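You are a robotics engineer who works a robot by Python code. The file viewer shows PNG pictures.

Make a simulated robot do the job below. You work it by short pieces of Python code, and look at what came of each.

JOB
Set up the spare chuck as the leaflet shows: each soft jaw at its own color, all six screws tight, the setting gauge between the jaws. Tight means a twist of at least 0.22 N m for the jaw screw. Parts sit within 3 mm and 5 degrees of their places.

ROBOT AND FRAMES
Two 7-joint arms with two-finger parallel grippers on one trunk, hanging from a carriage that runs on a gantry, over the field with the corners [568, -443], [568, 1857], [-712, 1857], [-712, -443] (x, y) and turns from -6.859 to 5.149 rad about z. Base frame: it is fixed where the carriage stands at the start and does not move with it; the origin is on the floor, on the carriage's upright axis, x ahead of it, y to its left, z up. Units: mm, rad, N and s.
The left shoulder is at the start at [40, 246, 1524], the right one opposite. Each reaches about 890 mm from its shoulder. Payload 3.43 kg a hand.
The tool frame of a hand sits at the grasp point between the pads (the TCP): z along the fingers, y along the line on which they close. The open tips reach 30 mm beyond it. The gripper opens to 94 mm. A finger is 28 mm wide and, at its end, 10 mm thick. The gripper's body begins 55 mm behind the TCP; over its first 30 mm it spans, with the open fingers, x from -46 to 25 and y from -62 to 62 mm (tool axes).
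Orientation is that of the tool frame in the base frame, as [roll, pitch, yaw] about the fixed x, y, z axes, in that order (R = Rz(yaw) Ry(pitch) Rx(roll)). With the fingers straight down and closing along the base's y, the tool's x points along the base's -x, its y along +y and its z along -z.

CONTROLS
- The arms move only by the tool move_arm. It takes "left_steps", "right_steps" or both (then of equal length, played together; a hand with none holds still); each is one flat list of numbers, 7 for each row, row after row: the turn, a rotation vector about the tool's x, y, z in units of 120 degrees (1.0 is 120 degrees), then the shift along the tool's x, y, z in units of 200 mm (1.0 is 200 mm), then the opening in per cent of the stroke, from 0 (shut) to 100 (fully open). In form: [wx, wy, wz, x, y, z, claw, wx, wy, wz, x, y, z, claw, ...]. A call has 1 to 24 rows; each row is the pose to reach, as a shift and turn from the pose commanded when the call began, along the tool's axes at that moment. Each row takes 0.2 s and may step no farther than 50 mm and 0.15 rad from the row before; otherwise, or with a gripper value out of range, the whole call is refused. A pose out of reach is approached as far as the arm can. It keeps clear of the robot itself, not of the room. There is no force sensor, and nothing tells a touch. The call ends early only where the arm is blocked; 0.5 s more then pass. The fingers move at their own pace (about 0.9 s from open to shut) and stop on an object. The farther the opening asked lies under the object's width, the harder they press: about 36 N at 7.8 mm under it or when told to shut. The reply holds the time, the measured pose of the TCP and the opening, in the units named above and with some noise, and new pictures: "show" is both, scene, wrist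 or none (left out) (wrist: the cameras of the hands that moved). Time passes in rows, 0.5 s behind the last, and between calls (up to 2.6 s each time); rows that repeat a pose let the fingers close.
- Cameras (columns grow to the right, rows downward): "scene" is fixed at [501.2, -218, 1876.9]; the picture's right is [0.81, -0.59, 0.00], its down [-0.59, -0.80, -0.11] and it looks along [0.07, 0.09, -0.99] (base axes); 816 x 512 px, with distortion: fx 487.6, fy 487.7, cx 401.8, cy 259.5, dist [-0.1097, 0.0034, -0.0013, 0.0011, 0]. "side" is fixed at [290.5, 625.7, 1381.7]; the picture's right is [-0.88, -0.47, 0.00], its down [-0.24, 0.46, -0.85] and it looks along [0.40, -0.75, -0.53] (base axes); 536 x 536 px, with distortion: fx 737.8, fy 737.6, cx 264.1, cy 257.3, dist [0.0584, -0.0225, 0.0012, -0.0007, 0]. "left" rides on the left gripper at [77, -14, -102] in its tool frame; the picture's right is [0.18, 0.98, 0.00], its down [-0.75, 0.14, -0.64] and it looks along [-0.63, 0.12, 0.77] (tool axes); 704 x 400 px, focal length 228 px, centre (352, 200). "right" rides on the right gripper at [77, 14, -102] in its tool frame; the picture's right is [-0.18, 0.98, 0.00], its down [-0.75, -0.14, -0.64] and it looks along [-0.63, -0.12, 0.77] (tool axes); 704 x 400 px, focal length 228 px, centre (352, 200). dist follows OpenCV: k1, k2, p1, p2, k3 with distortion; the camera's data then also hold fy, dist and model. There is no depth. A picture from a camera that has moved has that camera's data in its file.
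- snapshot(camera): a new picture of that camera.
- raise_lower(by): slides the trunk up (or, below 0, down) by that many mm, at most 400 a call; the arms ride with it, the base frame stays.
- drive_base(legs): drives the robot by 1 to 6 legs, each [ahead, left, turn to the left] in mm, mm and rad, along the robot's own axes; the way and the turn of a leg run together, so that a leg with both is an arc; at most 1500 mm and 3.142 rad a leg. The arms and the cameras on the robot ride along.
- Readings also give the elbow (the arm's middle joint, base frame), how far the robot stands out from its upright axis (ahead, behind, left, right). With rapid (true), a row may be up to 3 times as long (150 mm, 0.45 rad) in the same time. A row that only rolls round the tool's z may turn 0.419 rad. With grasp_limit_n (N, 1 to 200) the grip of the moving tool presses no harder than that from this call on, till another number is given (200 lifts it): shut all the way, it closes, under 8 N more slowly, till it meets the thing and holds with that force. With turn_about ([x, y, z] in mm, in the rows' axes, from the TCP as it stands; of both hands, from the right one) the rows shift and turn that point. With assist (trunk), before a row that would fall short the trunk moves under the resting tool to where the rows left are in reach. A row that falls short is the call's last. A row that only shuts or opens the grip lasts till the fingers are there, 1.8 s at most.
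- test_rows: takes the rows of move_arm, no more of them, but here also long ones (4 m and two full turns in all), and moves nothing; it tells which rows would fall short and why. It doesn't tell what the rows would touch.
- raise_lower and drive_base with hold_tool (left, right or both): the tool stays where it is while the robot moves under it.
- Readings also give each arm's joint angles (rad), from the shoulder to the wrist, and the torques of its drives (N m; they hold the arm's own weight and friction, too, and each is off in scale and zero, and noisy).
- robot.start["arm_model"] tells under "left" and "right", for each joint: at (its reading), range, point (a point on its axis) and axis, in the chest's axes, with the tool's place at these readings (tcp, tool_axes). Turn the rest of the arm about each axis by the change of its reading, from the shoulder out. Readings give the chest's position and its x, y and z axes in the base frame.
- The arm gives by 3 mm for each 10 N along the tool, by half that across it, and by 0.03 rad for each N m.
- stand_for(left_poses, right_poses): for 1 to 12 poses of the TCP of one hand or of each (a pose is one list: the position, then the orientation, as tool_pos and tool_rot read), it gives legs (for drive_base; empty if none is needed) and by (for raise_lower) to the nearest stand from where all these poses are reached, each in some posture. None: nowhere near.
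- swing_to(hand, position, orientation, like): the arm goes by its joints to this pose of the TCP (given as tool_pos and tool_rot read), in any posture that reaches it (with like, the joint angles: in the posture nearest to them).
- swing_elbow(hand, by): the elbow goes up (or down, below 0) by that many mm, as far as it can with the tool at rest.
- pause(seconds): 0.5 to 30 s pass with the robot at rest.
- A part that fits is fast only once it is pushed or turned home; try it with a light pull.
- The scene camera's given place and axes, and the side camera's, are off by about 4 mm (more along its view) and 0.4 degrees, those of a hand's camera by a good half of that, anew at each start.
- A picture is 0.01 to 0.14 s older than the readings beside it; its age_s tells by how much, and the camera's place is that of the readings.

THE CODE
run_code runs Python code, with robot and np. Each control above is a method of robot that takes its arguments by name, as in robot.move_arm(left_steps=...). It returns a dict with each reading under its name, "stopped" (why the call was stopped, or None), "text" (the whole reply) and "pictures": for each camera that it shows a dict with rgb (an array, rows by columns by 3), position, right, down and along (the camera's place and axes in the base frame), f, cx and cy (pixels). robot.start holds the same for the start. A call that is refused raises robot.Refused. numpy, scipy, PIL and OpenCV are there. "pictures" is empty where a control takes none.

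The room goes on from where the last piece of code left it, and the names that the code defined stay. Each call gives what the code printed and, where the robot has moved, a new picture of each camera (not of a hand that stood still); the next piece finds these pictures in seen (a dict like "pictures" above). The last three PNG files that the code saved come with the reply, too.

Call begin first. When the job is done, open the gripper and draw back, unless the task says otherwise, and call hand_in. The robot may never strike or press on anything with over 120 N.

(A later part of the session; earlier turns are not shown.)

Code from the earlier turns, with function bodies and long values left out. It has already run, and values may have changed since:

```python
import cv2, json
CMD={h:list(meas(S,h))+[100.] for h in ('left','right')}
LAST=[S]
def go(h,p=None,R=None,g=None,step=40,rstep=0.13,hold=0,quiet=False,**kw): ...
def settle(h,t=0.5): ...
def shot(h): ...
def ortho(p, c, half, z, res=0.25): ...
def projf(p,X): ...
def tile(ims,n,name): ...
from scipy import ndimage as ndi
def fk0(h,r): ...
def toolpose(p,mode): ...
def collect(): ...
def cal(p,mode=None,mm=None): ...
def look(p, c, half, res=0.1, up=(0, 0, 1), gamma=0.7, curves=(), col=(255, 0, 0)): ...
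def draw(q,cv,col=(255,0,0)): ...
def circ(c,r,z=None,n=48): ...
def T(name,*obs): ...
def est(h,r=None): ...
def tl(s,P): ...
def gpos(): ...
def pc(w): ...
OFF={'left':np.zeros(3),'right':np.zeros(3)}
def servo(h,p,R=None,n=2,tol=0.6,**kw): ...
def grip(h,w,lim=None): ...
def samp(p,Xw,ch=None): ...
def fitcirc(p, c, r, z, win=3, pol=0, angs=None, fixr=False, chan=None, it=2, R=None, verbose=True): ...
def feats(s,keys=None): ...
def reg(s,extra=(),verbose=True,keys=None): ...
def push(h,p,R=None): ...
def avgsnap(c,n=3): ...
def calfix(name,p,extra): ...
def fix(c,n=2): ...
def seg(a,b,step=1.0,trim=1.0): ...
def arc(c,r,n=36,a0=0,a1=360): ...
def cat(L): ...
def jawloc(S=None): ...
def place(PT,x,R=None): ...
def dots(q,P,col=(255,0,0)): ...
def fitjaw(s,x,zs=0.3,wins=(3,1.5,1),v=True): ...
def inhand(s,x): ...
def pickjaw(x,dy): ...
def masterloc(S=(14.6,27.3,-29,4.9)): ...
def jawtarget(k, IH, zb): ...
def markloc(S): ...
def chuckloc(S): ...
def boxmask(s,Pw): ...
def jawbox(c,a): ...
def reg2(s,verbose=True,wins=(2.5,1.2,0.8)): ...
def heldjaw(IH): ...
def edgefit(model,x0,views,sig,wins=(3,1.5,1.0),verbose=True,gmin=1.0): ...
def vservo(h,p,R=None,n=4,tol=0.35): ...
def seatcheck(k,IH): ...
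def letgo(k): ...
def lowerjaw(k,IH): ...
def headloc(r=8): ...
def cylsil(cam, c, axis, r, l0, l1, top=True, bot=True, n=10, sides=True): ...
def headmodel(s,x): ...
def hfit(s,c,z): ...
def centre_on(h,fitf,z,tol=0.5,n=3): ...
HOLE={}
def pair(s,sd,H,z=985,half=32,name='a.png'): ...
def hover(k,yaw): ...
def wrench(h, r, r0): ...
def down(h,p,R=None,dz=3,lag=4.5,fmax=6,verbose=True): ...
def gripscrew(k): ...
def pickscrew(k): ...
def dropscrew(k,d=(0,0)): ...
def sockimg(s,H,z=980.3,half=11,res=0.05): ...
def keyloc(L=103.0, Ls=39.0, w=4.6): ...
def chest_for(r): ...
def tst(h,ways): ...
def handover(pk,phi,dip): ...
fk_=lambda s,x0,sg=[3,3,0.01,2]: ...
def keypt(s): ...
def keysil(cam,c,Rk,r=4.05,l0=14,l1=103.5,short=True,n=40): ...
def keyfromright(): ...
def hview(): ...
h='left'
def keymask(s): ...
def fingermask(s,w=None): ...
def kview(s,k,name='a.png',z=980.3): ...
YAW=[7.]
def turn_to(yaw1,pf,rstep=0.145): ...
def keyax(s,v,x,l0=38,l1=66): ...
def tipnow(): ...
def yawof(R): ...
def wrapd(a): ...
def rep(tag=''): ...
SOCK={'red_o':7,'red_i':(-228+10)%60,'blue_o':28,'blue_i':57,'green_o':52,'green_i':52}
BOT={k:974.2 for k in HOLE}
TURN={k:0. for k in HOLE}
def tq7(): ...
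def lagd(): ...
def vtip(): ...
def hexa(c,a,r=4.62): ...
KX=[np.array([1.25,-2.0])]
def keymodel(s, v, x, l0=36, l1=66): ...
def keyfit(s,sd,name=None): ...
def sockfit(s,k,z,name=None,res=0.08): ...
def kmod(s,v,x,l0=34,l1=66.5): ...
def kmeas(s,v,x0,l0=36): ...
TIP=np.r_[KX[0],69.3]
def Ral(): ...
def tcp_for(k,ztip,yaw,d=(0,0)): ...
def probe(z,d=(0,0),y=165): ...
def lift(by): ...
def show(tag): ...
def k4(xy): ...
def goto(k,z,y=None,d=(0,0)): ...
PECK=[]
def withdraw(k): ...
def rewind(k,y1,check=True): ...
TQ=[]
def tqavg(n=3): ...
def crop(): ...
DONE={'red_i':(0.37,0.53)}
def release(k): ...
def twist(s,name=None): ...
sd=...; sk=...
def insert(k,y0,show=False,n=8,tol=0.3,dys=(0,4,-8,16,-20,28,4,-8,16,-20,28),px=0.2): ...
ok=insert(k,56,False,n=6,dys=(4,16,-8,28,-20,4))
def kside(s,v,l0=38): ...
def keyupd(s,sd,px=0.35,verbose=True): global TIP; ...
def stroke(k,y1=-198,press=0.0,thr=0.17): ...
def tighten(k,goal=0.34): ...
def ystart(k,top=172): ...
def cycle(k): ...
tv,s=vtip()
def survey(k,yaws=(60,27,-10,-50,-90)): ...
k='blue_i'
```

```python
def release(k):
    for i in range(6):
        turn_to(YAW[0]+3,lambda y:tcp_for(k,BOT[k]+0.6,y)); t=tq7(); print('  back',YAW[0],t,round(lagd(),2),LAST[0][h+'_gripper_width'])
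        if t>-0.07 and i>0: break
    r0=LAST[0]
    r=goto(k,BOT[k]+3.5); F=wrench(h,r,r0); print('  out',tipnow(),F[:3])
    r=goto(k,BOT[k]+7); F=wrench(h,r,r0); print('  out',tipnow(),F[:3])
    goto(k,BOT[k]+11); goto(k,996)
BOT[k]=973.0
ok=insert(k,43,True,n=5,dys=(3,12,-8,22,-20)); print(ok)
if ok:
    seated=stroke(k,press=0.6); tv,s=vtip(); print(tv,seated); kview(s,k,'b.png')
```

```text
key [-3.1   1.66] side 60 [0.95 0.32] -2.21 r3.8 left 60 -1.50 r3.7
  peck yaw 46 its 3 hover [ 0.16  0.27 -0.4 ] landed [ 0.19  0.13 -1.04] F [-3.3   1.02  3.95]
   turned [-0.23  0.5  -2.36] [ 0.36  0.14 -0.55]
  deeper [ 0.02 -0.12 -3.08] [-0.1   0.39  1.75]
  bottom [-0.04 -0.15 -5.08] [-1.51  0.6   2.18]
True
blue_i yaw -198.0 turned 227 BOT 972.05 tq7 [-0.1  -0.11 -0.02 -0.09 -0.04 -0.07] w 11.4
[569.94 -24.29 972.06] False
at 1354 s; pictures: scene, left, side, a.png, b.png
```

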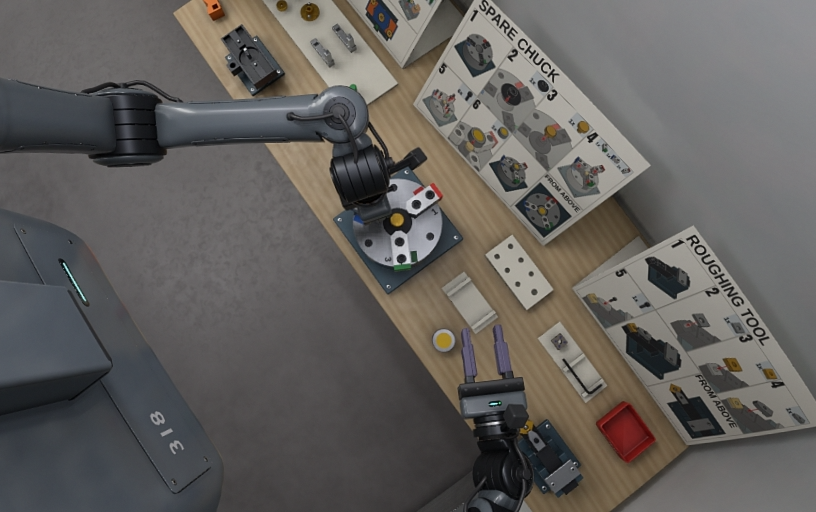

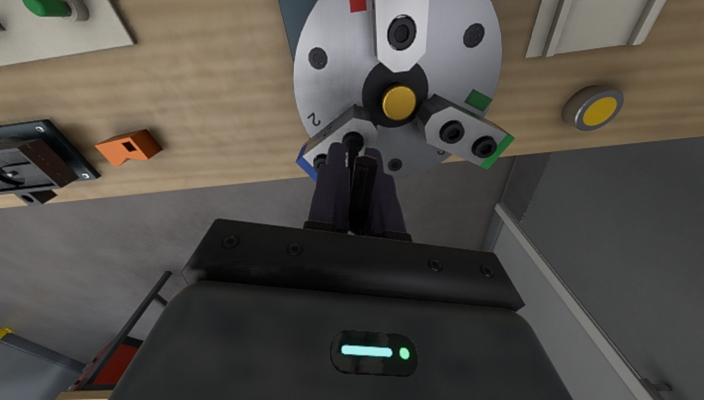

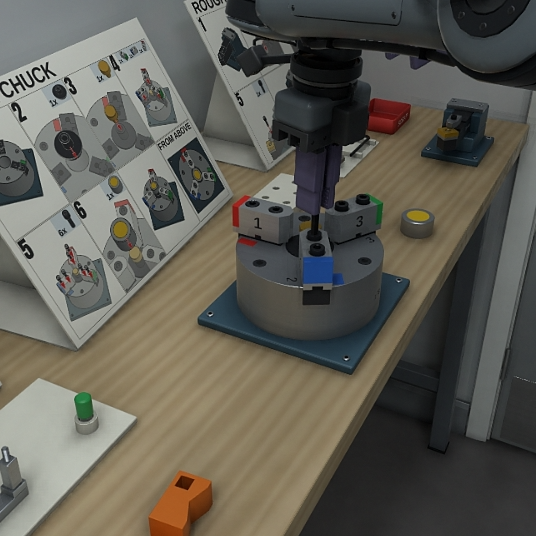

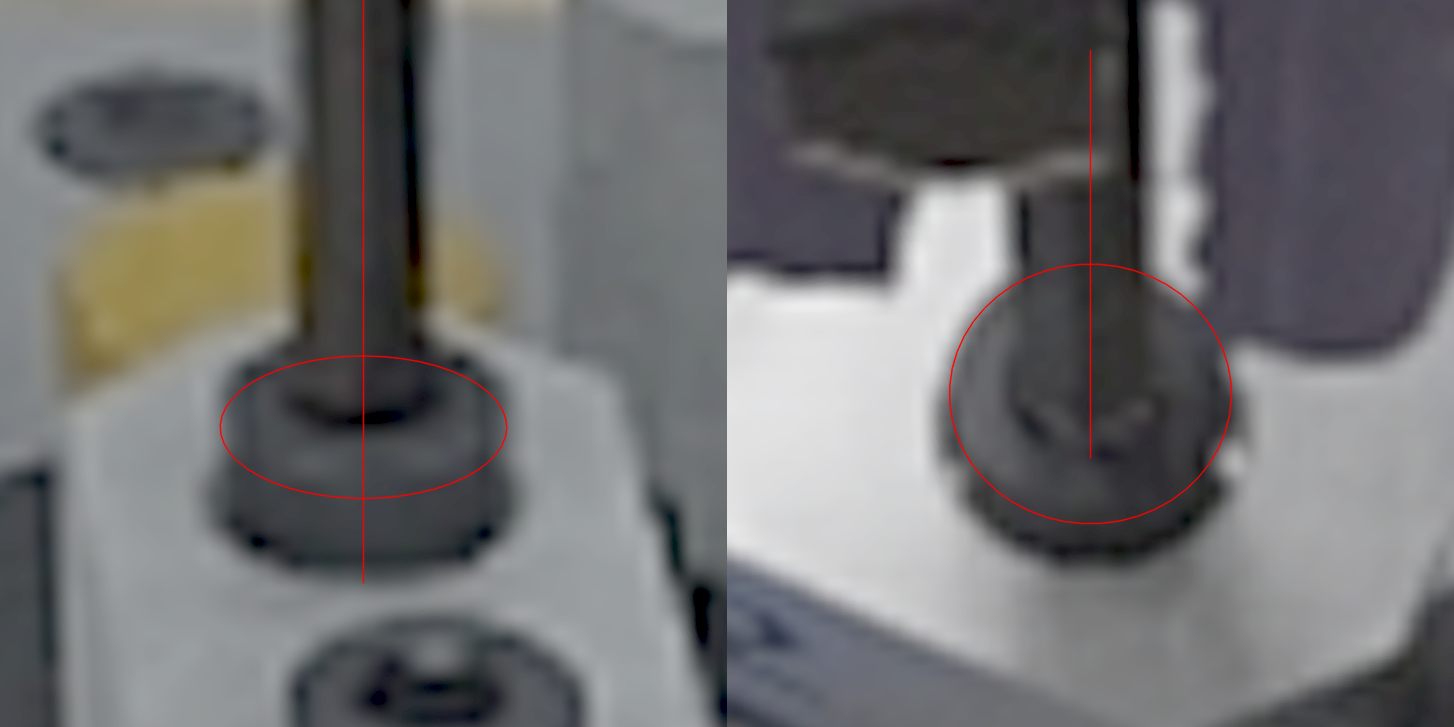

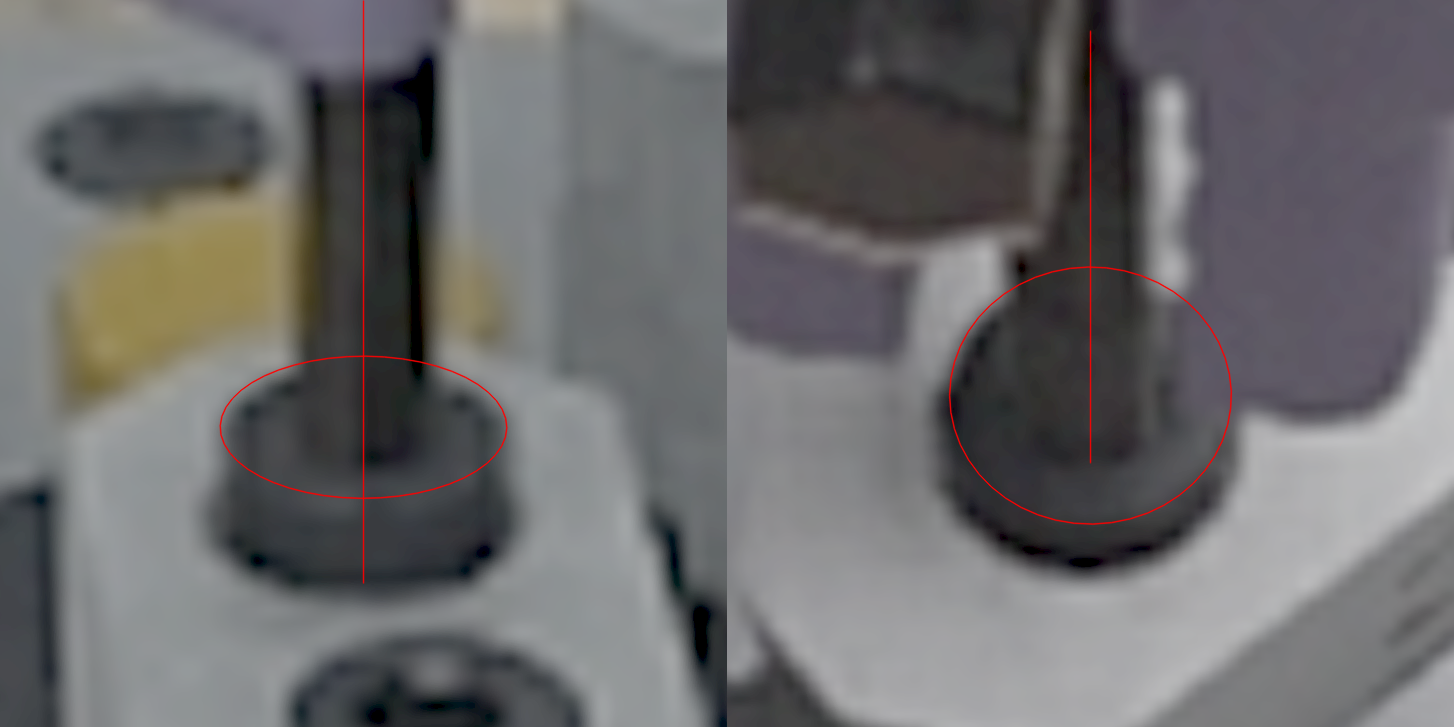

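```python
for it in range(4):
    seated=cycle(k)
    if seated: break
tv,s=vtip(); kview(s,k)
if seated and TURN[k]>1330: print(tighten(k),DONE)
```

```text
key [-3.11  1.08] side 60 [-1.   -0.08] 3.21 r4.3 left 60 -0.91 r3.8
  key [-3.08  1.  ] side 60 [-0.82  0.58] 3.29 r3.9 left 60 -0.87 r3.8
  peck yaw 167.0 its 3 hover [-0.15 -0.2   0.19] landed [-0.2  -0.42 -2.71] F [-0.6   0.51  1.44]
  deeper [-0.27 -0.35 -4.85] [ 0.7   0.9  -0.39]
  bottom [ 0.03 -0.4  -6.17] [-1.26  1.53  3.23]
blue_i yaw -198.0 turned 587 BOT 970.55 tq7 [-0.09 -0.04 -0.07 -0.02 -0.01 -0.04 -0.09 -0.07 -0.02] w 11.4
 tip [569.41 -22.78 970.3 ] False
  key [-1.7   1.78] side 59 [-1.   -0.08] 1.74 r4.2 left 47 -1.90 r3.9
  key [-1.72  1.66] side 60 [-0.81  0.58] 2.57 r3.8 left 60 -1.74 r3.8
  peck yaw 167.0 its 3 hover [ 0.16 -0.07 -0.11] landed [-0.52 -0.68 -2.6 ] F [0.73 1.23 0.16]
  deeper [ 0.16 -0.32 -4.69] [0.68 1.16 0.26]
  bottom [ 0.34 -0.31 -6.34] [0.43 2.08 2.6 ]
blue_i yaw -198.0 turned 947 BOT 969.05 tq7 [-0.03 -0.07 -0.1  -0.12 -0.05 -0.06 -0.08 -0.08 -0.05] w 11.4
 tip [570.59 -24.07 968.86] False
  key [-0.85  1.46] side 60 [-1.   -0.07] 0.93 r4.2 left 60 -1.71 r3.9
  key [-1.04  1.48] side 60 [-0.81  0.59] 1.93 r3.9 left 60 -1.70 r3.8
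  peck yaw 167.0 its 2 hover [ 0.01 -0.14  0.12] landed [ 1.68 -0.71 -2.57] F [-1.62 -0.24 -0.43]
  deeper [ 1.66 -0.62 -4.69] [ 1.27  0.48 -0.57]
  bottom [ 1.6  -0.83 -6.3 ] [ 3.96 -0.12 -0.28]
blue_i yaw -198.0 turned 1307 BOT 967.55 tq7 [-0.04 -0.04 -0.08  0.   -0.04 -0.1  -0.05 -0.07 -0.04 -0.06 -0.05] w 11.4
 tip [572.84 -25.07 967.12] False
  key [-2.38  1.43] side 60 [-1.   -0.07] 2.49 r4.3 left 60 -1.40 r3.8
  key [-2.47  1.5 ] side 60 [-0.81  0.58] 3.08 r3.9 left 60 -1.45 r3.8
  peck yaw 167.0 its 2 hover [-0.24 -0.03 -0.03] landed [ 0.09  0.28 -2.7 ] F [-0.18  0.26  1.82]
  deeper [-0.17 -0.64 -5.78] [-0.03  1.07  2.05]
  bottom [ 0.33 -0.65 -6.58] [-0.64  2.04  4.94]
blue_i yaw 39.0 turned 1430 BOT 967.04 tq7 [-0.05 -0.04 -0.04  0.02 -0.01 -0.07 -0.15 -0.22] w 11.4
 tip [571.17 -24.16 966.29] True
  tighten 33 -0.28 -0.26 lag 0.06 w 11.5
  tighten 27 -0.29 -0.235 lag 0.07 w 11.5
  tighten 21 -0.32 -0.185 lag 0.07 w 11.5
  tighten 15 -0.29 -0.25 lag 0.11 w 11.5
  tighten 9 -0.39 -0.36 lag 0.04 w 11.7
True {'red_i': (0.37, 0.53), 'red_o': (np.float64(0.36), 0.4), 'blue_i': (np.float64(0.36), 0.39)}
at 1493 s; pictures: scene, left, side, a.png
```

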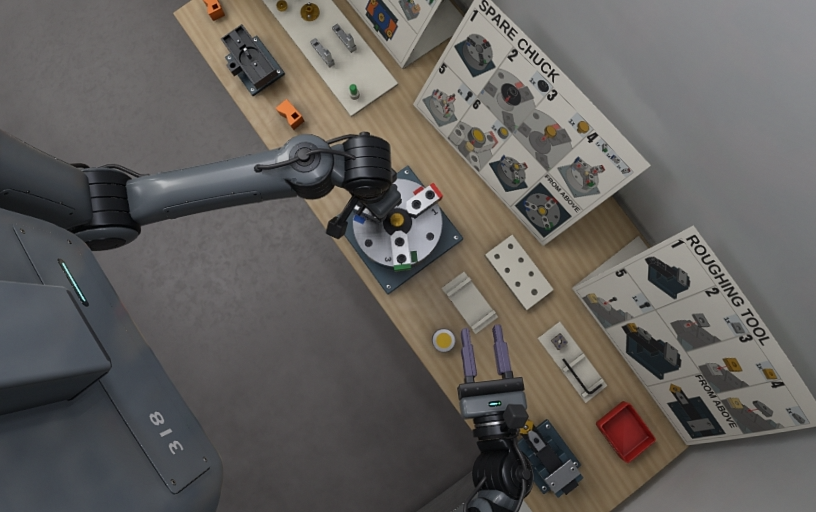

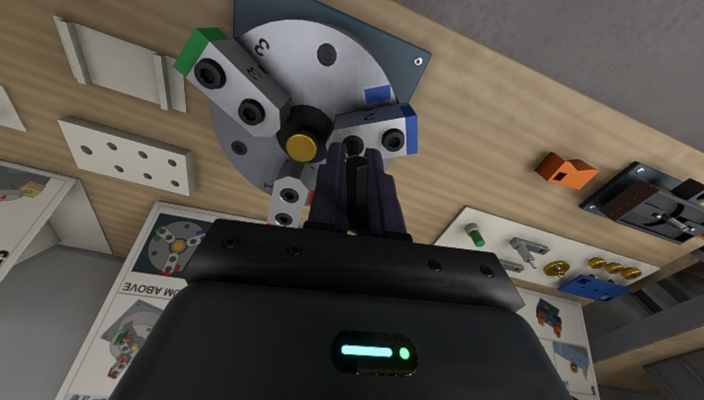

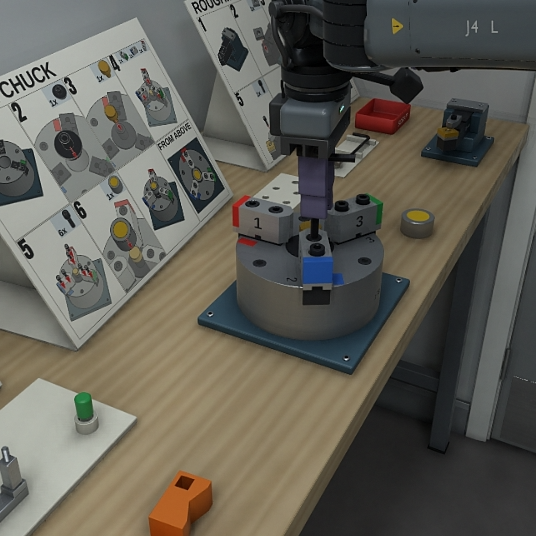

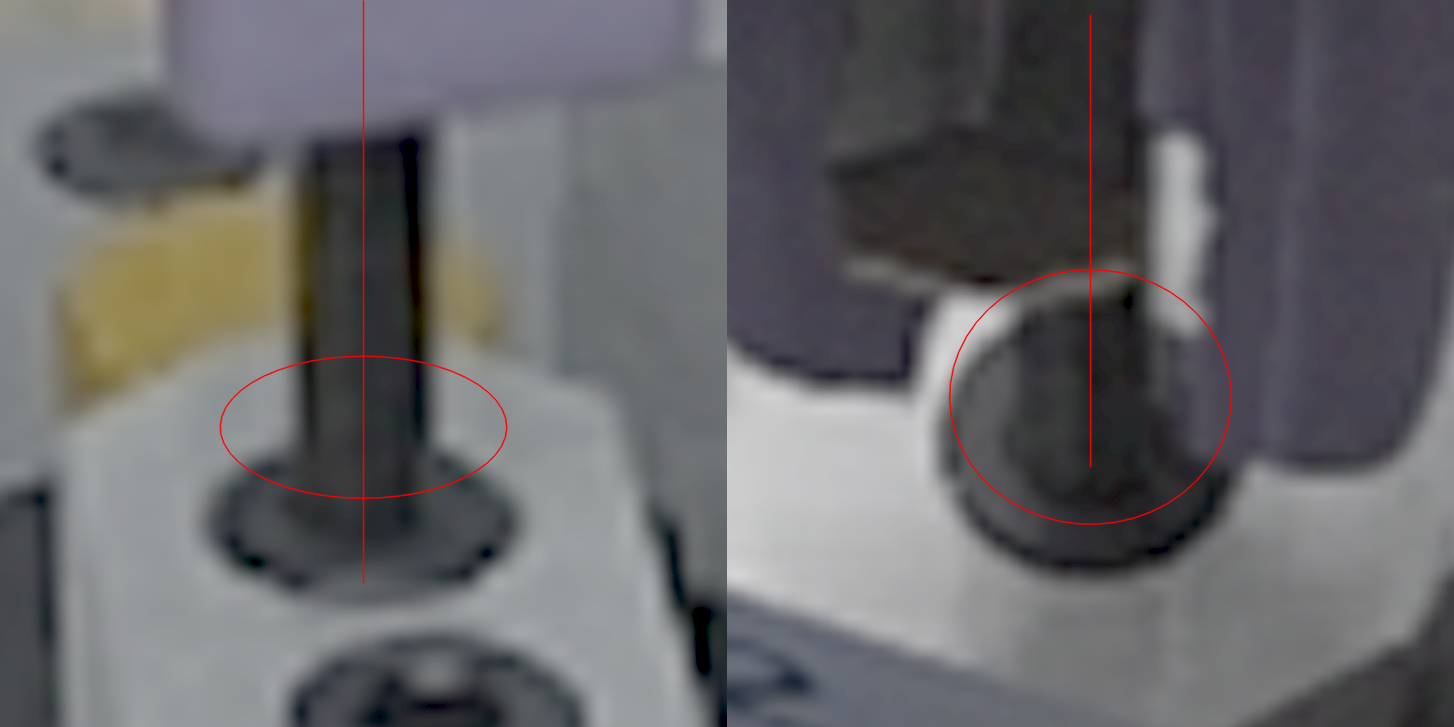

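```python
print(tighten(k,0.3),DONE); release(k)
goto(k,1004); k='blue_o'; goto(k,1004)
print(tst(h,[tcp_for(k,975,y) for y in list(np.arange(YAW[0],-236,-30))+list(np.arange(-200,175,62))])[:300])
V=survey(k,(-60,-15,27,70,110))
```

```text
tighten 3 -0.39 -0.38 lag 0.02 w 11.7
True {'red_i': (0.37, 0.53), 'red_o': (np.float64(0.36), 0.4), 'blue_i': (np.float64(0.38), 0.39)}
  back 6.0 -0.04 -0.11 11.6
  back 9.0 -0.01 -0.13 11.6
  out [570.64 -24.27 970.16] [-0.02  0.09  0.66]
  out [570.16 -23.46 973.04] [-0.86  0.74  1.2 ]
every row is in reach
  key [-2.4   1.83] side 60 [1.   0.05] -2.11 r4.2 left 60 -1.80 r3.7
[array([7.44, 0.28]), array([15.8 ,  0.24]), array([43.32,  0.03]), array([47.77,  0.19]), array([29.59,  0.04])] (45, array([-7.46,  2.09,  4.1 ])) (33, array([-7.05,  1.88,  4.05]))
at 1510 s; pictures: scene, left, side, a.png
```

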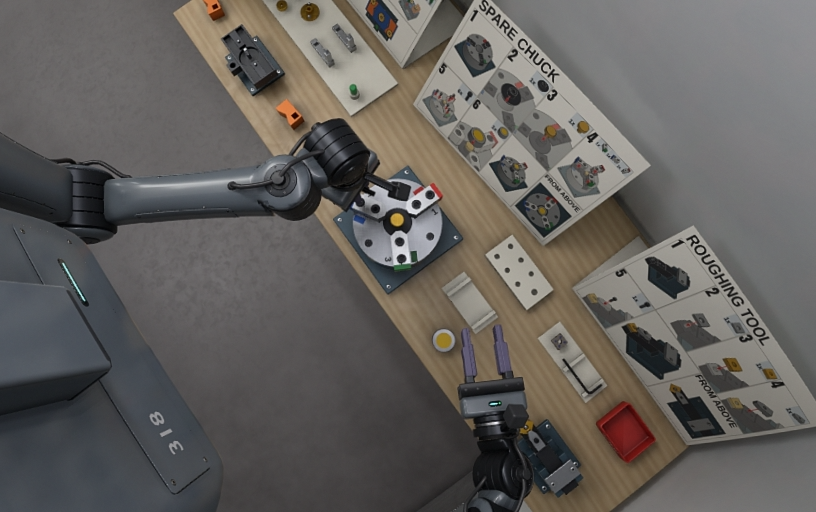

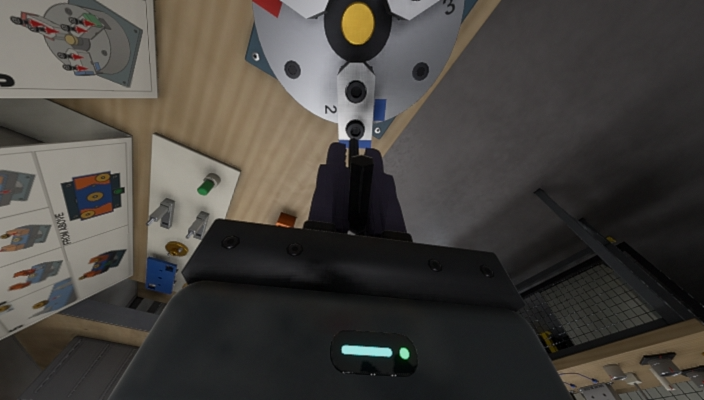

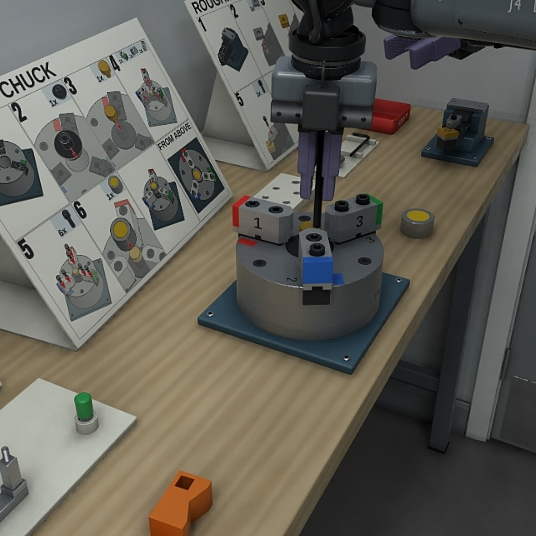

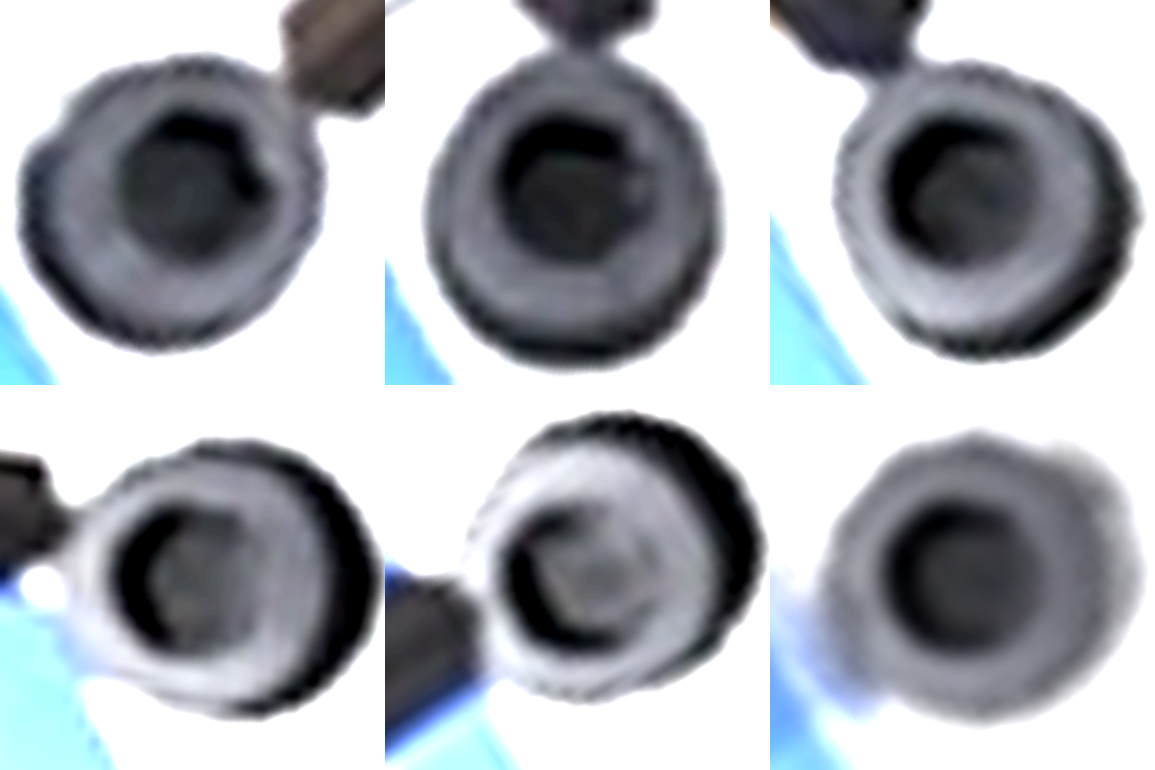

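```python
BOT[k]=972.7
ok=insert(k,16,False,n=5,dys=(2,-8,12,22,-20)); print(ok)
if ok:
    seated=stroke(k,press=0.6); tv,s=vtip(); print(tv,seated); kview(s,k,'b.png')
    for it in range(4):
        if seated: break
        seated=cycle(k)
    tv,s=vtip(); kview(s,k)
    if seated and TURN[k]>1330: print(tighten(k,0.36),DONE)
```

```text
key [-2.34  1.9 ] side 59 [ 0.99 -0.15] -2.39 r4.4 left 60 -1.86 r3.6
  peck yaw 18 its 6 hover [ 0.44  0.11 -0.1 ] landed [-0.42  0.58 -2.38] F [-1.78  0.86  1.56]
  deeper [-0.45  0.48 -4.51] [-1.87  1.53  1.13]
  bottom [ 0.05  0.86 -6.77] [-1.3   1.2   1.86]
True
blue_o yaw -198.0 turned 211 BOT 971.82 tq7 [-0.03 -0.07 -0.01 -0.01 -0.02 -0.06] w 11.3
[554.63   3.98 971.84] False
  key [-1.29  2.07] side 60 [-1.   -0.08] 1.30 r4.3 left 60 -2.23 r3.8
  key [-1.44  2.3 ] side 59 [-0.82  0.58] 2.71 r3.8 left 60 -2.42 r3.7
  peck yaw 167.0 its 2 hover [-0.1  -0.03  0.03] landed [ 0.81 -0.41 -0.43] F [ 0.27 -0.47  5.26]
   turned [ 1.04  0.11 -0.52] [ 0.77 -1.3   5.84]
  key [-2.38  1.89] side 55 [-0.68  0.74] 3.24 r4.1 left 60 -1.78 r3.7
  peck yaw 167.0 its 5 hover [-0.14 -0.21 -0.32] landed [ 0.4 -0.3 -0.9] F [-0.34  1.37  1.54]
   more [ 1.05 -0.51 -1.17] [-0.02  0.25  4.83]
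  deeper [ 1.36 -0.86 -1.14] [-0.1   1.54 10.98]
  key [-2.87  1.31] side 58 [-0.82  0.57] 3.32 r3.8 left 58 -1.16 r3.7
  peck yaw 171.0 its 5 hover [0.29 0.14 0.03] landed [ 0.47 -0.28 -0.92] F [1.15 1.56 1.75]
   more [ 0.63 -0.19 -1.01] [ 0.33 -0.52  6.11]
   turned [ 1.17 -0.3  -1.26] [0.84 0.07 3.42]
  deeper [ 0.42  0.47 -4.85] [ 1.34 -1.28  9.14]
  bottom [ 0.51  0.4  -5.81] [ 1.47  1.06 -1.6 ]
blue_o yaw -198.0 turned 563 BOT 970.35 tq7 [-0.06 -0.01 -0.05 -0.04 -0.03 -0.03  0.02 -0.03  0.03] w 11.3
 tip [555.41   4.49 970.  ] False
  key [-3.04  1.74] side 59 [-1.   -0.08] 3.09 r4.3 left 60 -1.60 r3.9
  key [-2.92  1.72] side 59 [-0.82  0.57] 3.58 r4.1 left 57 -1.59 r3.9
  peck yaw 167.0 its 4 hover [ 0.19 -0.32 -0.5 ] landed [-0.54  0.05 -2.79] F [ 0.27 -0.26  0.38]
  deeper [-0.46  0.21 -4.55] [-0.09  0.73  1.27]
  bottom [-0.5   0.18 -6.55] [0.23 0.02 0.31]
blue_o yaw -198.0 turned 923 BOT 968.85 tq7 [-0.02 -0.02 -0.08 -0.06 -0.08  0.01 -0.05  0.02 -0.02] w 11.3
 tip [554.91   3.7  968.85] False
  key [-2.27  1.95] side 60 [-1.   -0.09] 2.28 r4.3 left 60 -1.93 r3.8
  key [-2.12  1.99] side 57 [-0.82  0.58] 3.07 r4.0 left 60 -1.99 r3.7
  peck yaw 167.0 its 3 hover [-0.17  0.02 -0.04] landed [ 0.13  0.01 -1.4 ] F [1.06 0.35 0.51]
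  deeper [ 0.03  0.05 -3.58] [ 1.24  1.29 -0.64]
  bottom [ 0.18  0.13 -5.88] [ 0.75  1.08 -0.88]
blue_o yaw -198.0 turned 1283 BOT 967.35 tq7 [-0.01 -0.02 -0.08 -0.1  -0.05 -0.09  0.    0.05 -0.07] w 11.3
 tip [554.74   4.04 967.27] False
  key [-1.4   2.33] side 60 [-1.   -0.08] 1.39 r4.3 left 60 -2.46 r3.9
  key [-1.45  2.44] side 58 [-0.82  0.58] 2.79 r3.9 left 60 -2.54 r3.8
  peck yaw 167.0 its 6 hover [-0.37  0.2  -0.23] landed [ 0.91  0.43 -0.44] F [-0.49 -0.28  5.74]
   turned [ 1.33 -0.4  -0.63] [-0.56 -0.34  5.75]
  key [-3.35  2.27] side 55 [-0.68  0.73] 4.23 r4.1 left 54 -1.93 r3.6
  peck yaw 167.0 its 5 hover [ 0.43  0.06 -0.09] landed [ 0.26  0.07 -1.05] F [ 0.48 -0.07  4.43]
   turned [-0.24 -0.23 -2.83] [-0.47  1.28  0.74]
  deeper [-0.19 -0.28 -4.79] [-0.47  0.87  1.7 ]
  bottom [ 0.07 -0.27 -6.43] [0.37 0.59 0.95]
blue_o yaw -5.0 turned 1438 BOT 966.71 tq7 [ 0.01 -0.07 -0.1  -0.07 -0.02 -0.06 -0.09 -0.15 -0.15 -0.28] w 11.4
 tip [554.61   3.93 965.93] True
  tighten -11 -0.32 -0.325 lag 0.35 w 11.4
  tighten -17 -0.4 -0.34 lag 0.57 w 11.4
  tighten -23 -0.45 -0.355 lag 0.49 w 11.8
  tighten -29 -0.46 -0.32 lag 0.36 w 11.8
True {'red_i': (0.37, 0.53), 'red_o': (np.float64(0.36), 0.4), 'blue_i': (np.float64(0.38), 0.39), 'blue_o': (np.float64(0.355), 0.46)}
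at 1718 s; pictures: scene, left, side, b.png, a.png
```

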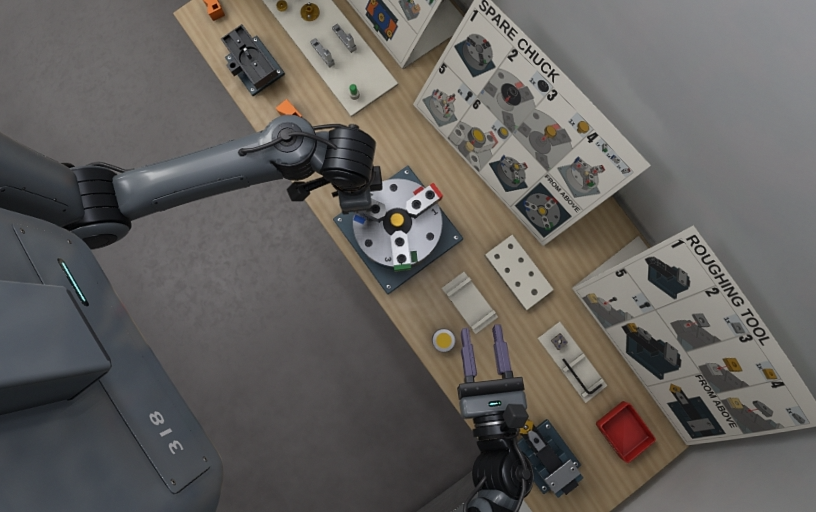

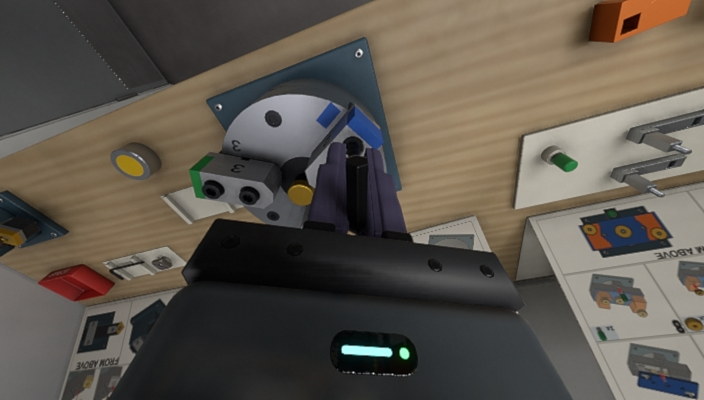

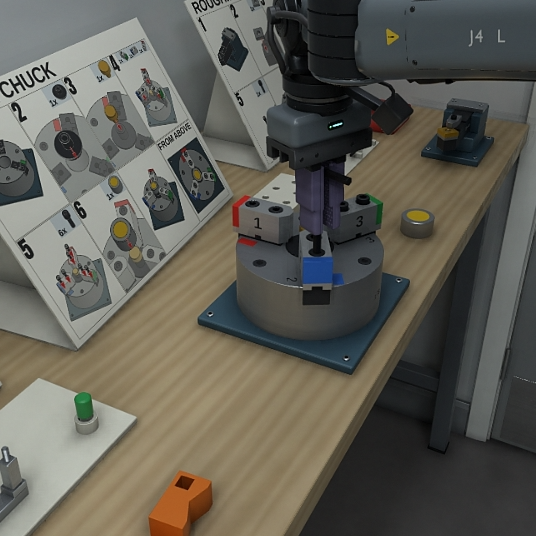

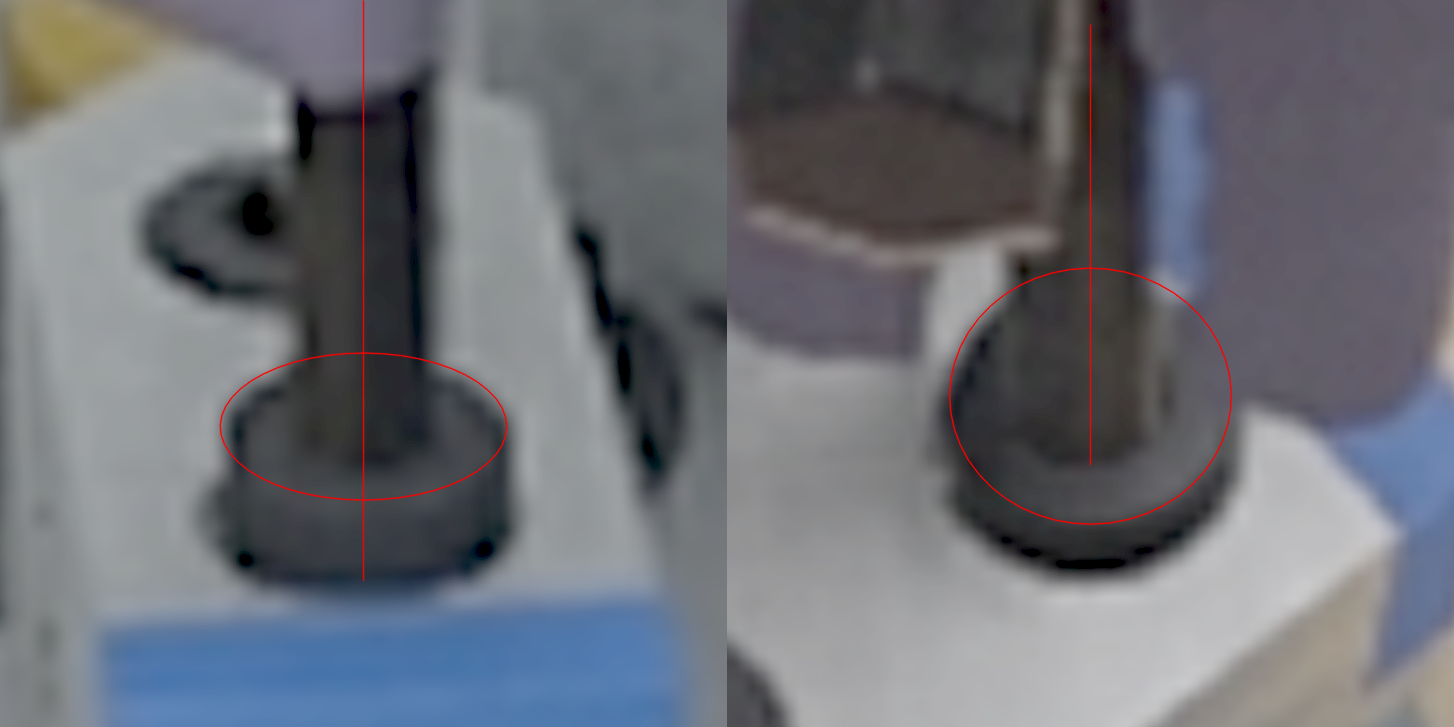

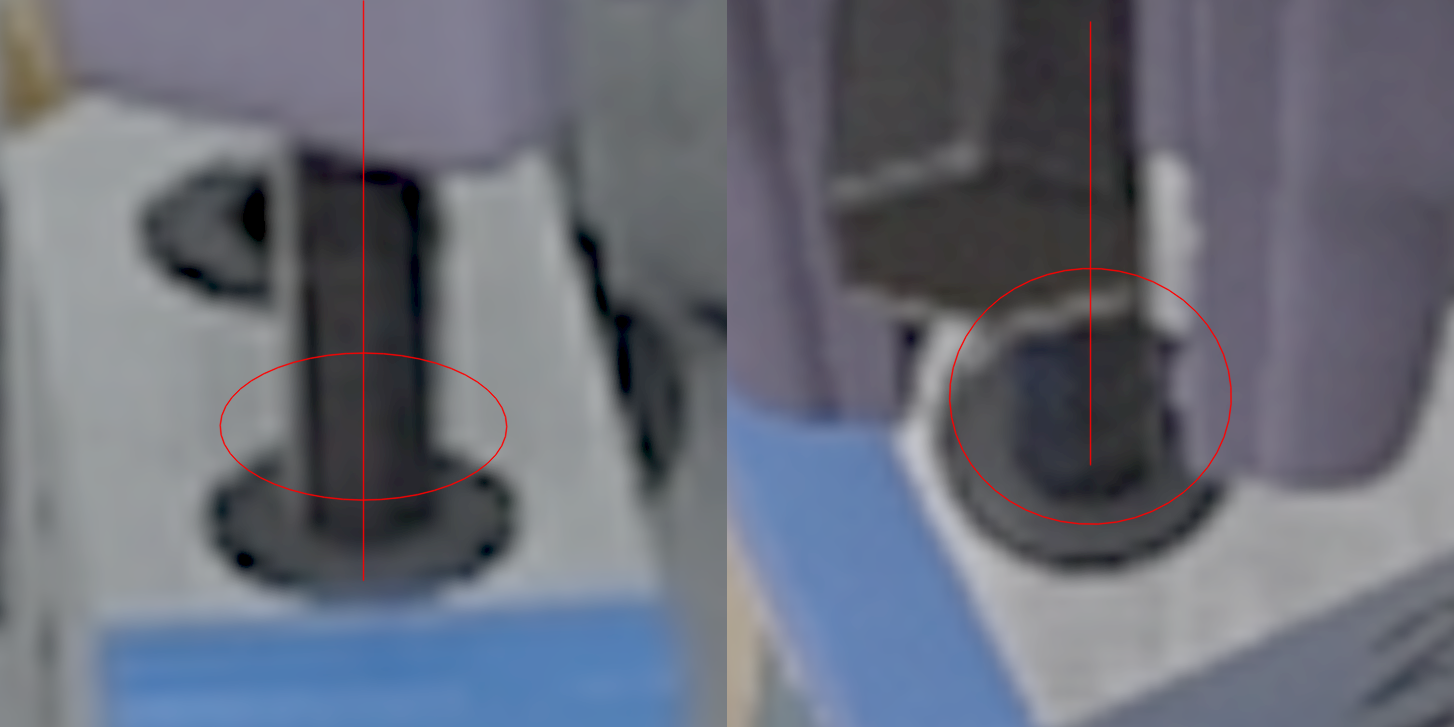

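```python
release(k); goto(k,1004)
pr=CMD['right'][0]+np.array([-20,-70,20]); print(tst('right',[(pr,CMD['right'][1])])[:200])
go('right',pr,quiet=False)
k='green_i'; goto(k,1004)
print(tst(h,[tcp_for(k,975,y) for y in list(np.arange(YAW[0],-236,-30))+list(np.arange(-200,175,62))])[:300])
V=survey(k,(-60,-15,27,70,110))
```

```text
back -26.0 -0.05 -0.29 11.7
  back -23.0 -0.04 -0.28 11.7
  out [554.27   4.21 969.59] [-0.99  2.01  2.06]
  out [553.82   3.77 973.13] [0.21 0.25 0.41]
every row is in reach
right t 1723.4 pos [ 547.6 -400.7 1133.4] err [-2.4 -0.7  3.4] rerr(deg) [-0.23 -0.05 -0.08] w 39.8 q [ 0.74  1.18 -2.13  1.6   0.77  0.59 -2.17]
every row is in reach
  key [-3.36  1.84] side 60 [1.   0.08] -2.99 r4.1 left 54 -1.60 r3.7
[array([35.69,  0.24]), array([37.62,  0.44]), array([23.9 ,  0.17]), array([18.32,  0.14]), array([2.51, 0.16])] (41, array([-7.06,  2.03,  4.1 ])) (38, array([-6.29,  1.69,  4.05]))
at 1734 s; pictures: scene, right, left, side, a.png
```

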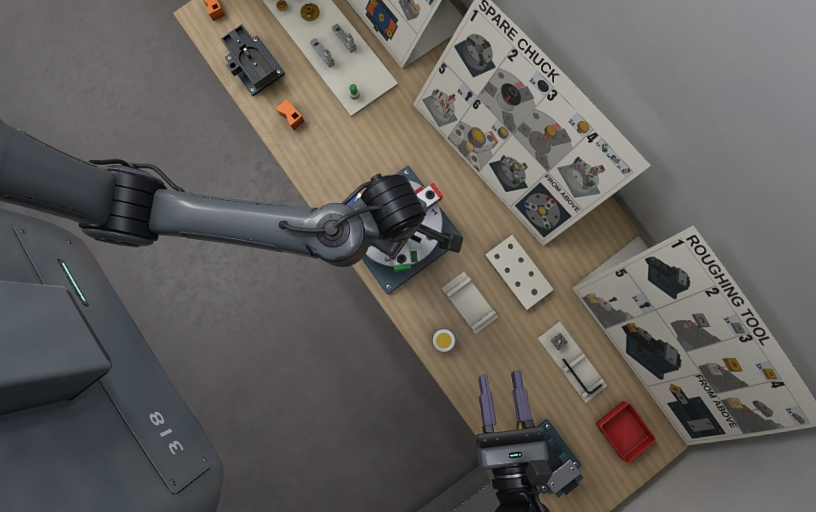

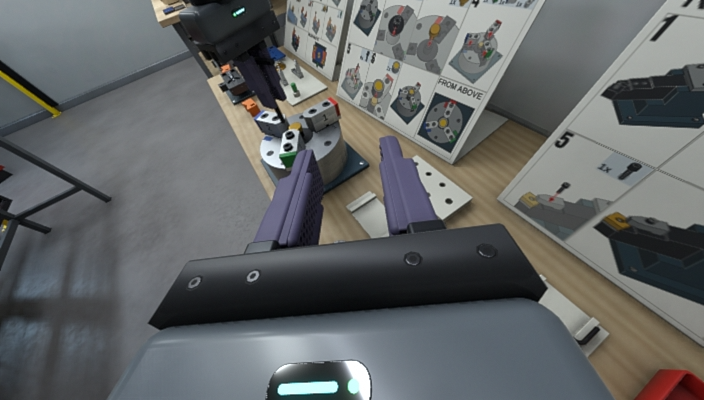

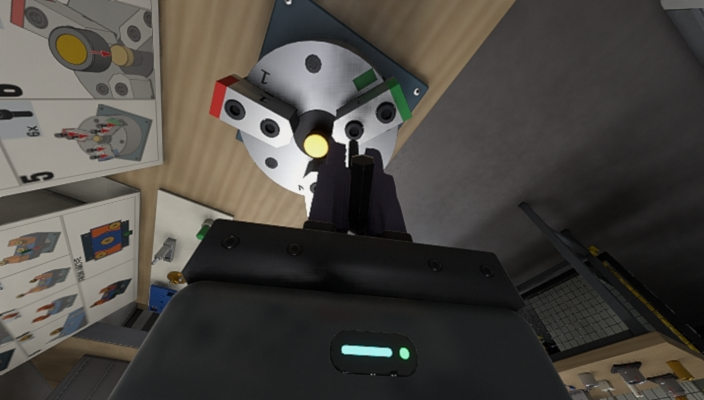

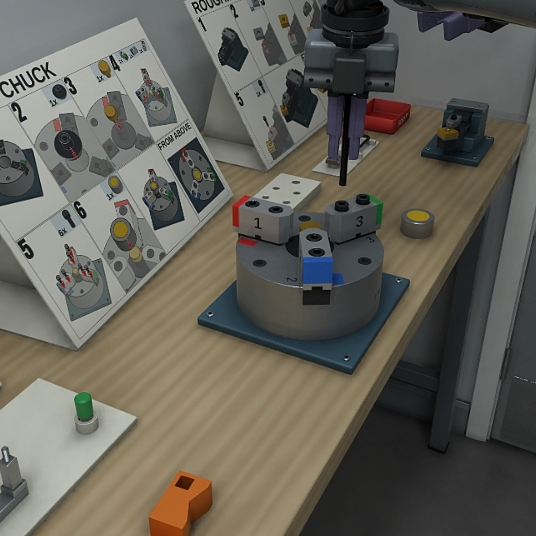

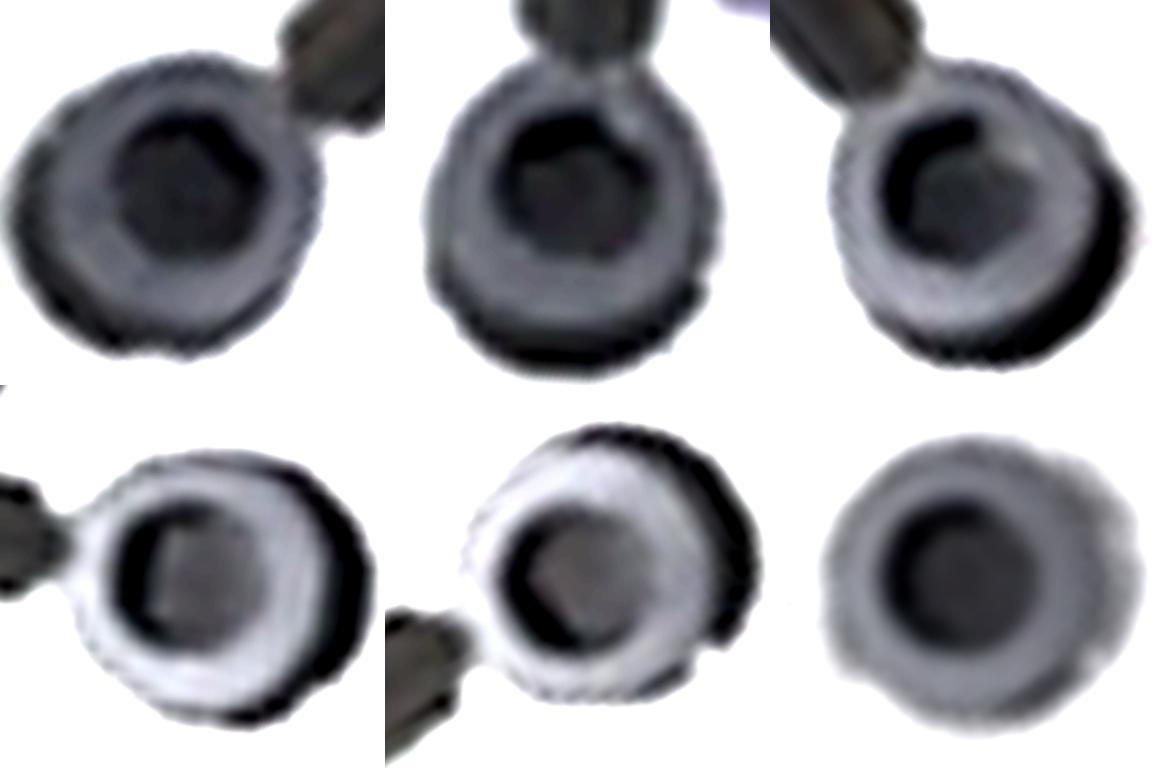

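```python
def keylen(s,sd):
    a=np.array([TIP[0]-0.1,TIP[1],90.]); a/=np.linalg.norm(a); L=np.arange(-10,8,0.1)
    P=tl(s,TIP+L[:,None]*a); uv=projf(sd,P); g=ndi.map_coordinates(np.sqrt(sd['rgb'].astype(float).mean(2)),[uv[:,1],uv[:,0]],order=3)
    d=ndi.gaussian_filter1d(g,4,order=1); return L[d.argmax()]
print('ref (t=1111, BOT 972.6):'); T_=TIP.copy(); TIP=np.array([-4.15,2.26,69.3]); print(keylen(sk,sd)); TIP=T_
turn_to(45,lambda y:tcp_for(k,1002,y)); s=reg2(cal(shot(h)),verbose=False); sd2=fix('side',3); keyupd(s,sd2,0.1); kl=keylen(s,sd2); print(kl)
```

```text
ref (t=1111, BOT 972.6):
-0.5000000000000338
  key [-3.13  1.93] side 60 [0.92 0.4 ] -1.91 r3.7 left 56 -1.74 r3.6
-1.4000000000000306
at 1737 s; pictures: scene, left, side
```

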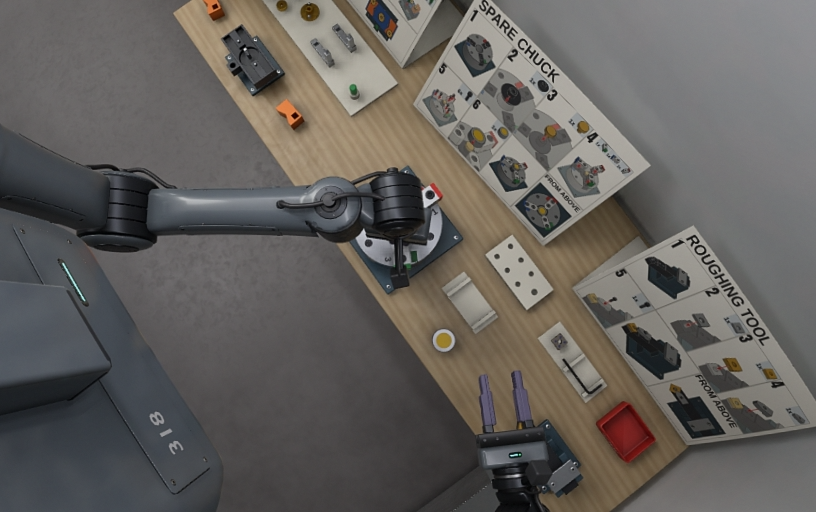

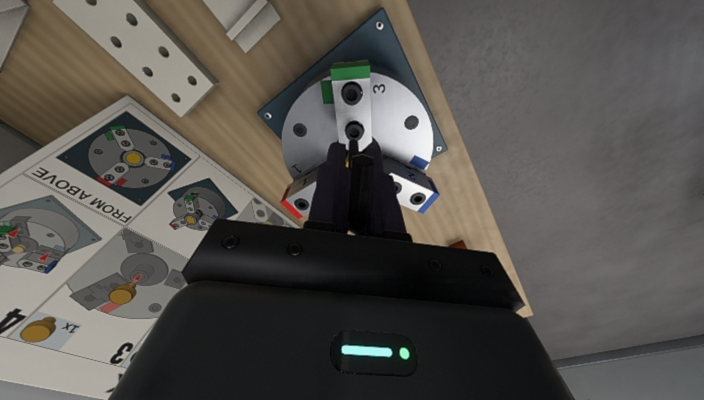

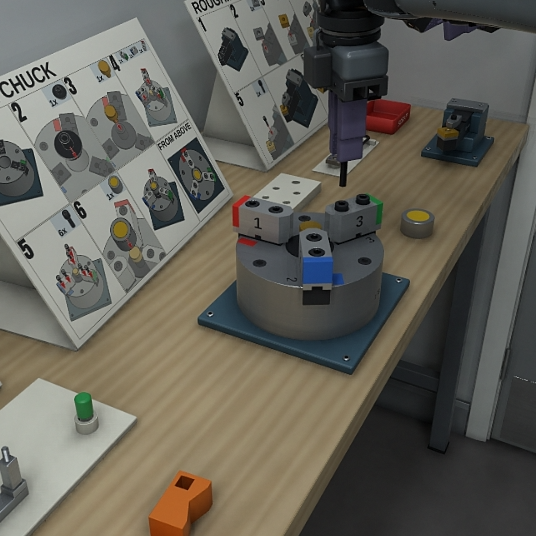

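```python
BOT[k]=972.0
ok=insert(k,42,False,n=5,dys=(2,-8,12,22,-20)); print(ok)
if ok:
    seated=stroke(k,press=0.6); tv,s=vtip(); print(tv,seated); kview(s,k,'b.png')
    for it in range(4):
        if seated: break
        seated=cycle(k)
    tv,s=vtip(); kview(s,k)
    if seated and TURN[k]>1330: print(tighten(k,0.36),DONE)
```

```text
key [-3.21  1.92] side 60 [0.94 0.35] -2.15 r3.8 left 58 -1.71 r3.6
  peck yaw 44 its 5 hover [ 0.38 -0.1   0.03] landed [ 0.18  0.   -0.99] F [-3.06  2.17  5.96]
   turned [-0.09  0.01 -2.95] [-0.67  1.15  1.3 ]
  deeper [-0.03 -0.   -5.17] [-2.78  2.58  2.38]
  bottom [ 0.02 -0.12 -6.27] [-3.98  2.89  4.38]
True
green_i yaw -198.0 turned 225 BOT 971.06 tq7 [-0.09 -0.06 -0.07  0.04 -0.03 -0.04] w 11.6
[ 570.7  -101.78  970.72] False
  key [-2.53  2.  ] side 60 [-0.99 -0.12] 2.46 r4.1 left 60 -1.93 r3.8
  key [-2.66  2.21] side 60 [-0.84  0.54] 3.64 r3.7 left 60 -2.10 r3.7
  peck yaw 167.0 its 5 hover [ 0.44 -0.1   0.43] landed [ 0.25 -0.05 -2.08] F [0.79 0.21 0.43]
  deeper [ 0.31 -0.06 -5.12] [-0.13  0.2   0.83]
  bottom [ 0.32 -0.06 -6.22] [0.73 1.31 0.35]
green_i yaw -198.0 turned 585 BOT 969.56 tq7 [-0.05 -0.05 -0.06 -0.05 -0.02 -0.04 -0.06  0.01 -0.05] w 11.6
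 tip [ 570.8  -101.89  969.22] False
  key [-2.06  2.39] side 60 [-0.99 -0.12] 1.96 r4.2 left 60 -2.39 r3.9
  key [-2.14  2.42] side 60 [-0.84  0.55] 3.32 r3.8 left 60 -2.40 r3.8
  peck yaw 167.0 its 3 hover [ 0.29 -0.24 -0.8 ] landed [ 0.1  -0.05 -2.92] F [-0.34  0.7   1.9 ]
  deeper [ 0.15 -0.03 -4.82] [0.27 0.58 1.86]
  bottom [ 0.37 -0.16 -6.25] [0.26 0.   2.94]
green_i yaw -198.0 turned 945 BOT 968.06 tq7 [-0.06 -0.08 -0.06 -0.02 -0.04 -0.08 -0.07  0.    0.  ] w 11.6
 tip [ 571.15 -102.51  967.89] False
  key [-2.45  2.07] side 60 [-0.99 -0.11] 2.41 r4.2 left 60 -1.98 r3.8
  key [-2.41  2.06] side 60 [-0.84  0.55] 3.34 r3.8 left 60 -2.00 r3.8
  peck yaw 167.0 its 2 hover [ 0.    0.23 -0.17] landed [ 0.79 -0.14 -2.09] F [0.23 1.14 1.41]
  deeper [ 0.81 -0.12 -4.26] [ 1.88  0.95 -0.56]
  bottom [ 0.82 -0.15 -6.33] [ 2.5   0.93 -1.17]
green_i yaw -198.0 turned 1305 BOT 966.56 tq7 [-0.06 -0.04 -0.03 -0.1  -0.04 -0.07 -0.02 -0.05 -0.05 -0.05 -0.07] w 11.6
 tip [ 571.37 -102.52  966.23] False
  key [-2.32  2.09] side 60 [-0.99 -0.11] 2.27 r4.2 left 60 -2.05 r3.8
  key [-2.17  2.09] side 60 [-0.84  0.55] 3.16 r3.8 left 60 -2.07 r3.8
  peck yaw 167.0 its 3 hover [ 0.01 -0.36 -0.6 ] landed [ 0.69  0.34 -2.46] F [-0.59  1.08  1.23]
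  deeper [ 0.68  0.27 -4.47] [ 0.87  1.2  -0.76]
  bottom [ 0.68  0.2  -6.36] [0.45 1.33 0.56]
green_i yaw 7.0 turned 1460 BOT 965.92 tq7 [-0.03 -0.07 -0.01 -0.01 -0.06  0.   -0.13 -0.14 -0.18 -0.39] w 11.7
 tip [ 571.23 -101.1   966.51] True
  tighten 1 -0.42 -0.39 lag 0.69 w 11.8
True {'red_i': (0.37, 0.53), 'red_o': (np.float64(0.36), 0.4), 'blue_i': (np.float64(0.38), 0.39), 'blue_o': (np.float64(0.355), 0.46), 'green_i': (np.float64(0.39), 0.42)}
at 1896 s; pictures: scene, left, side, b.png, a.png
```

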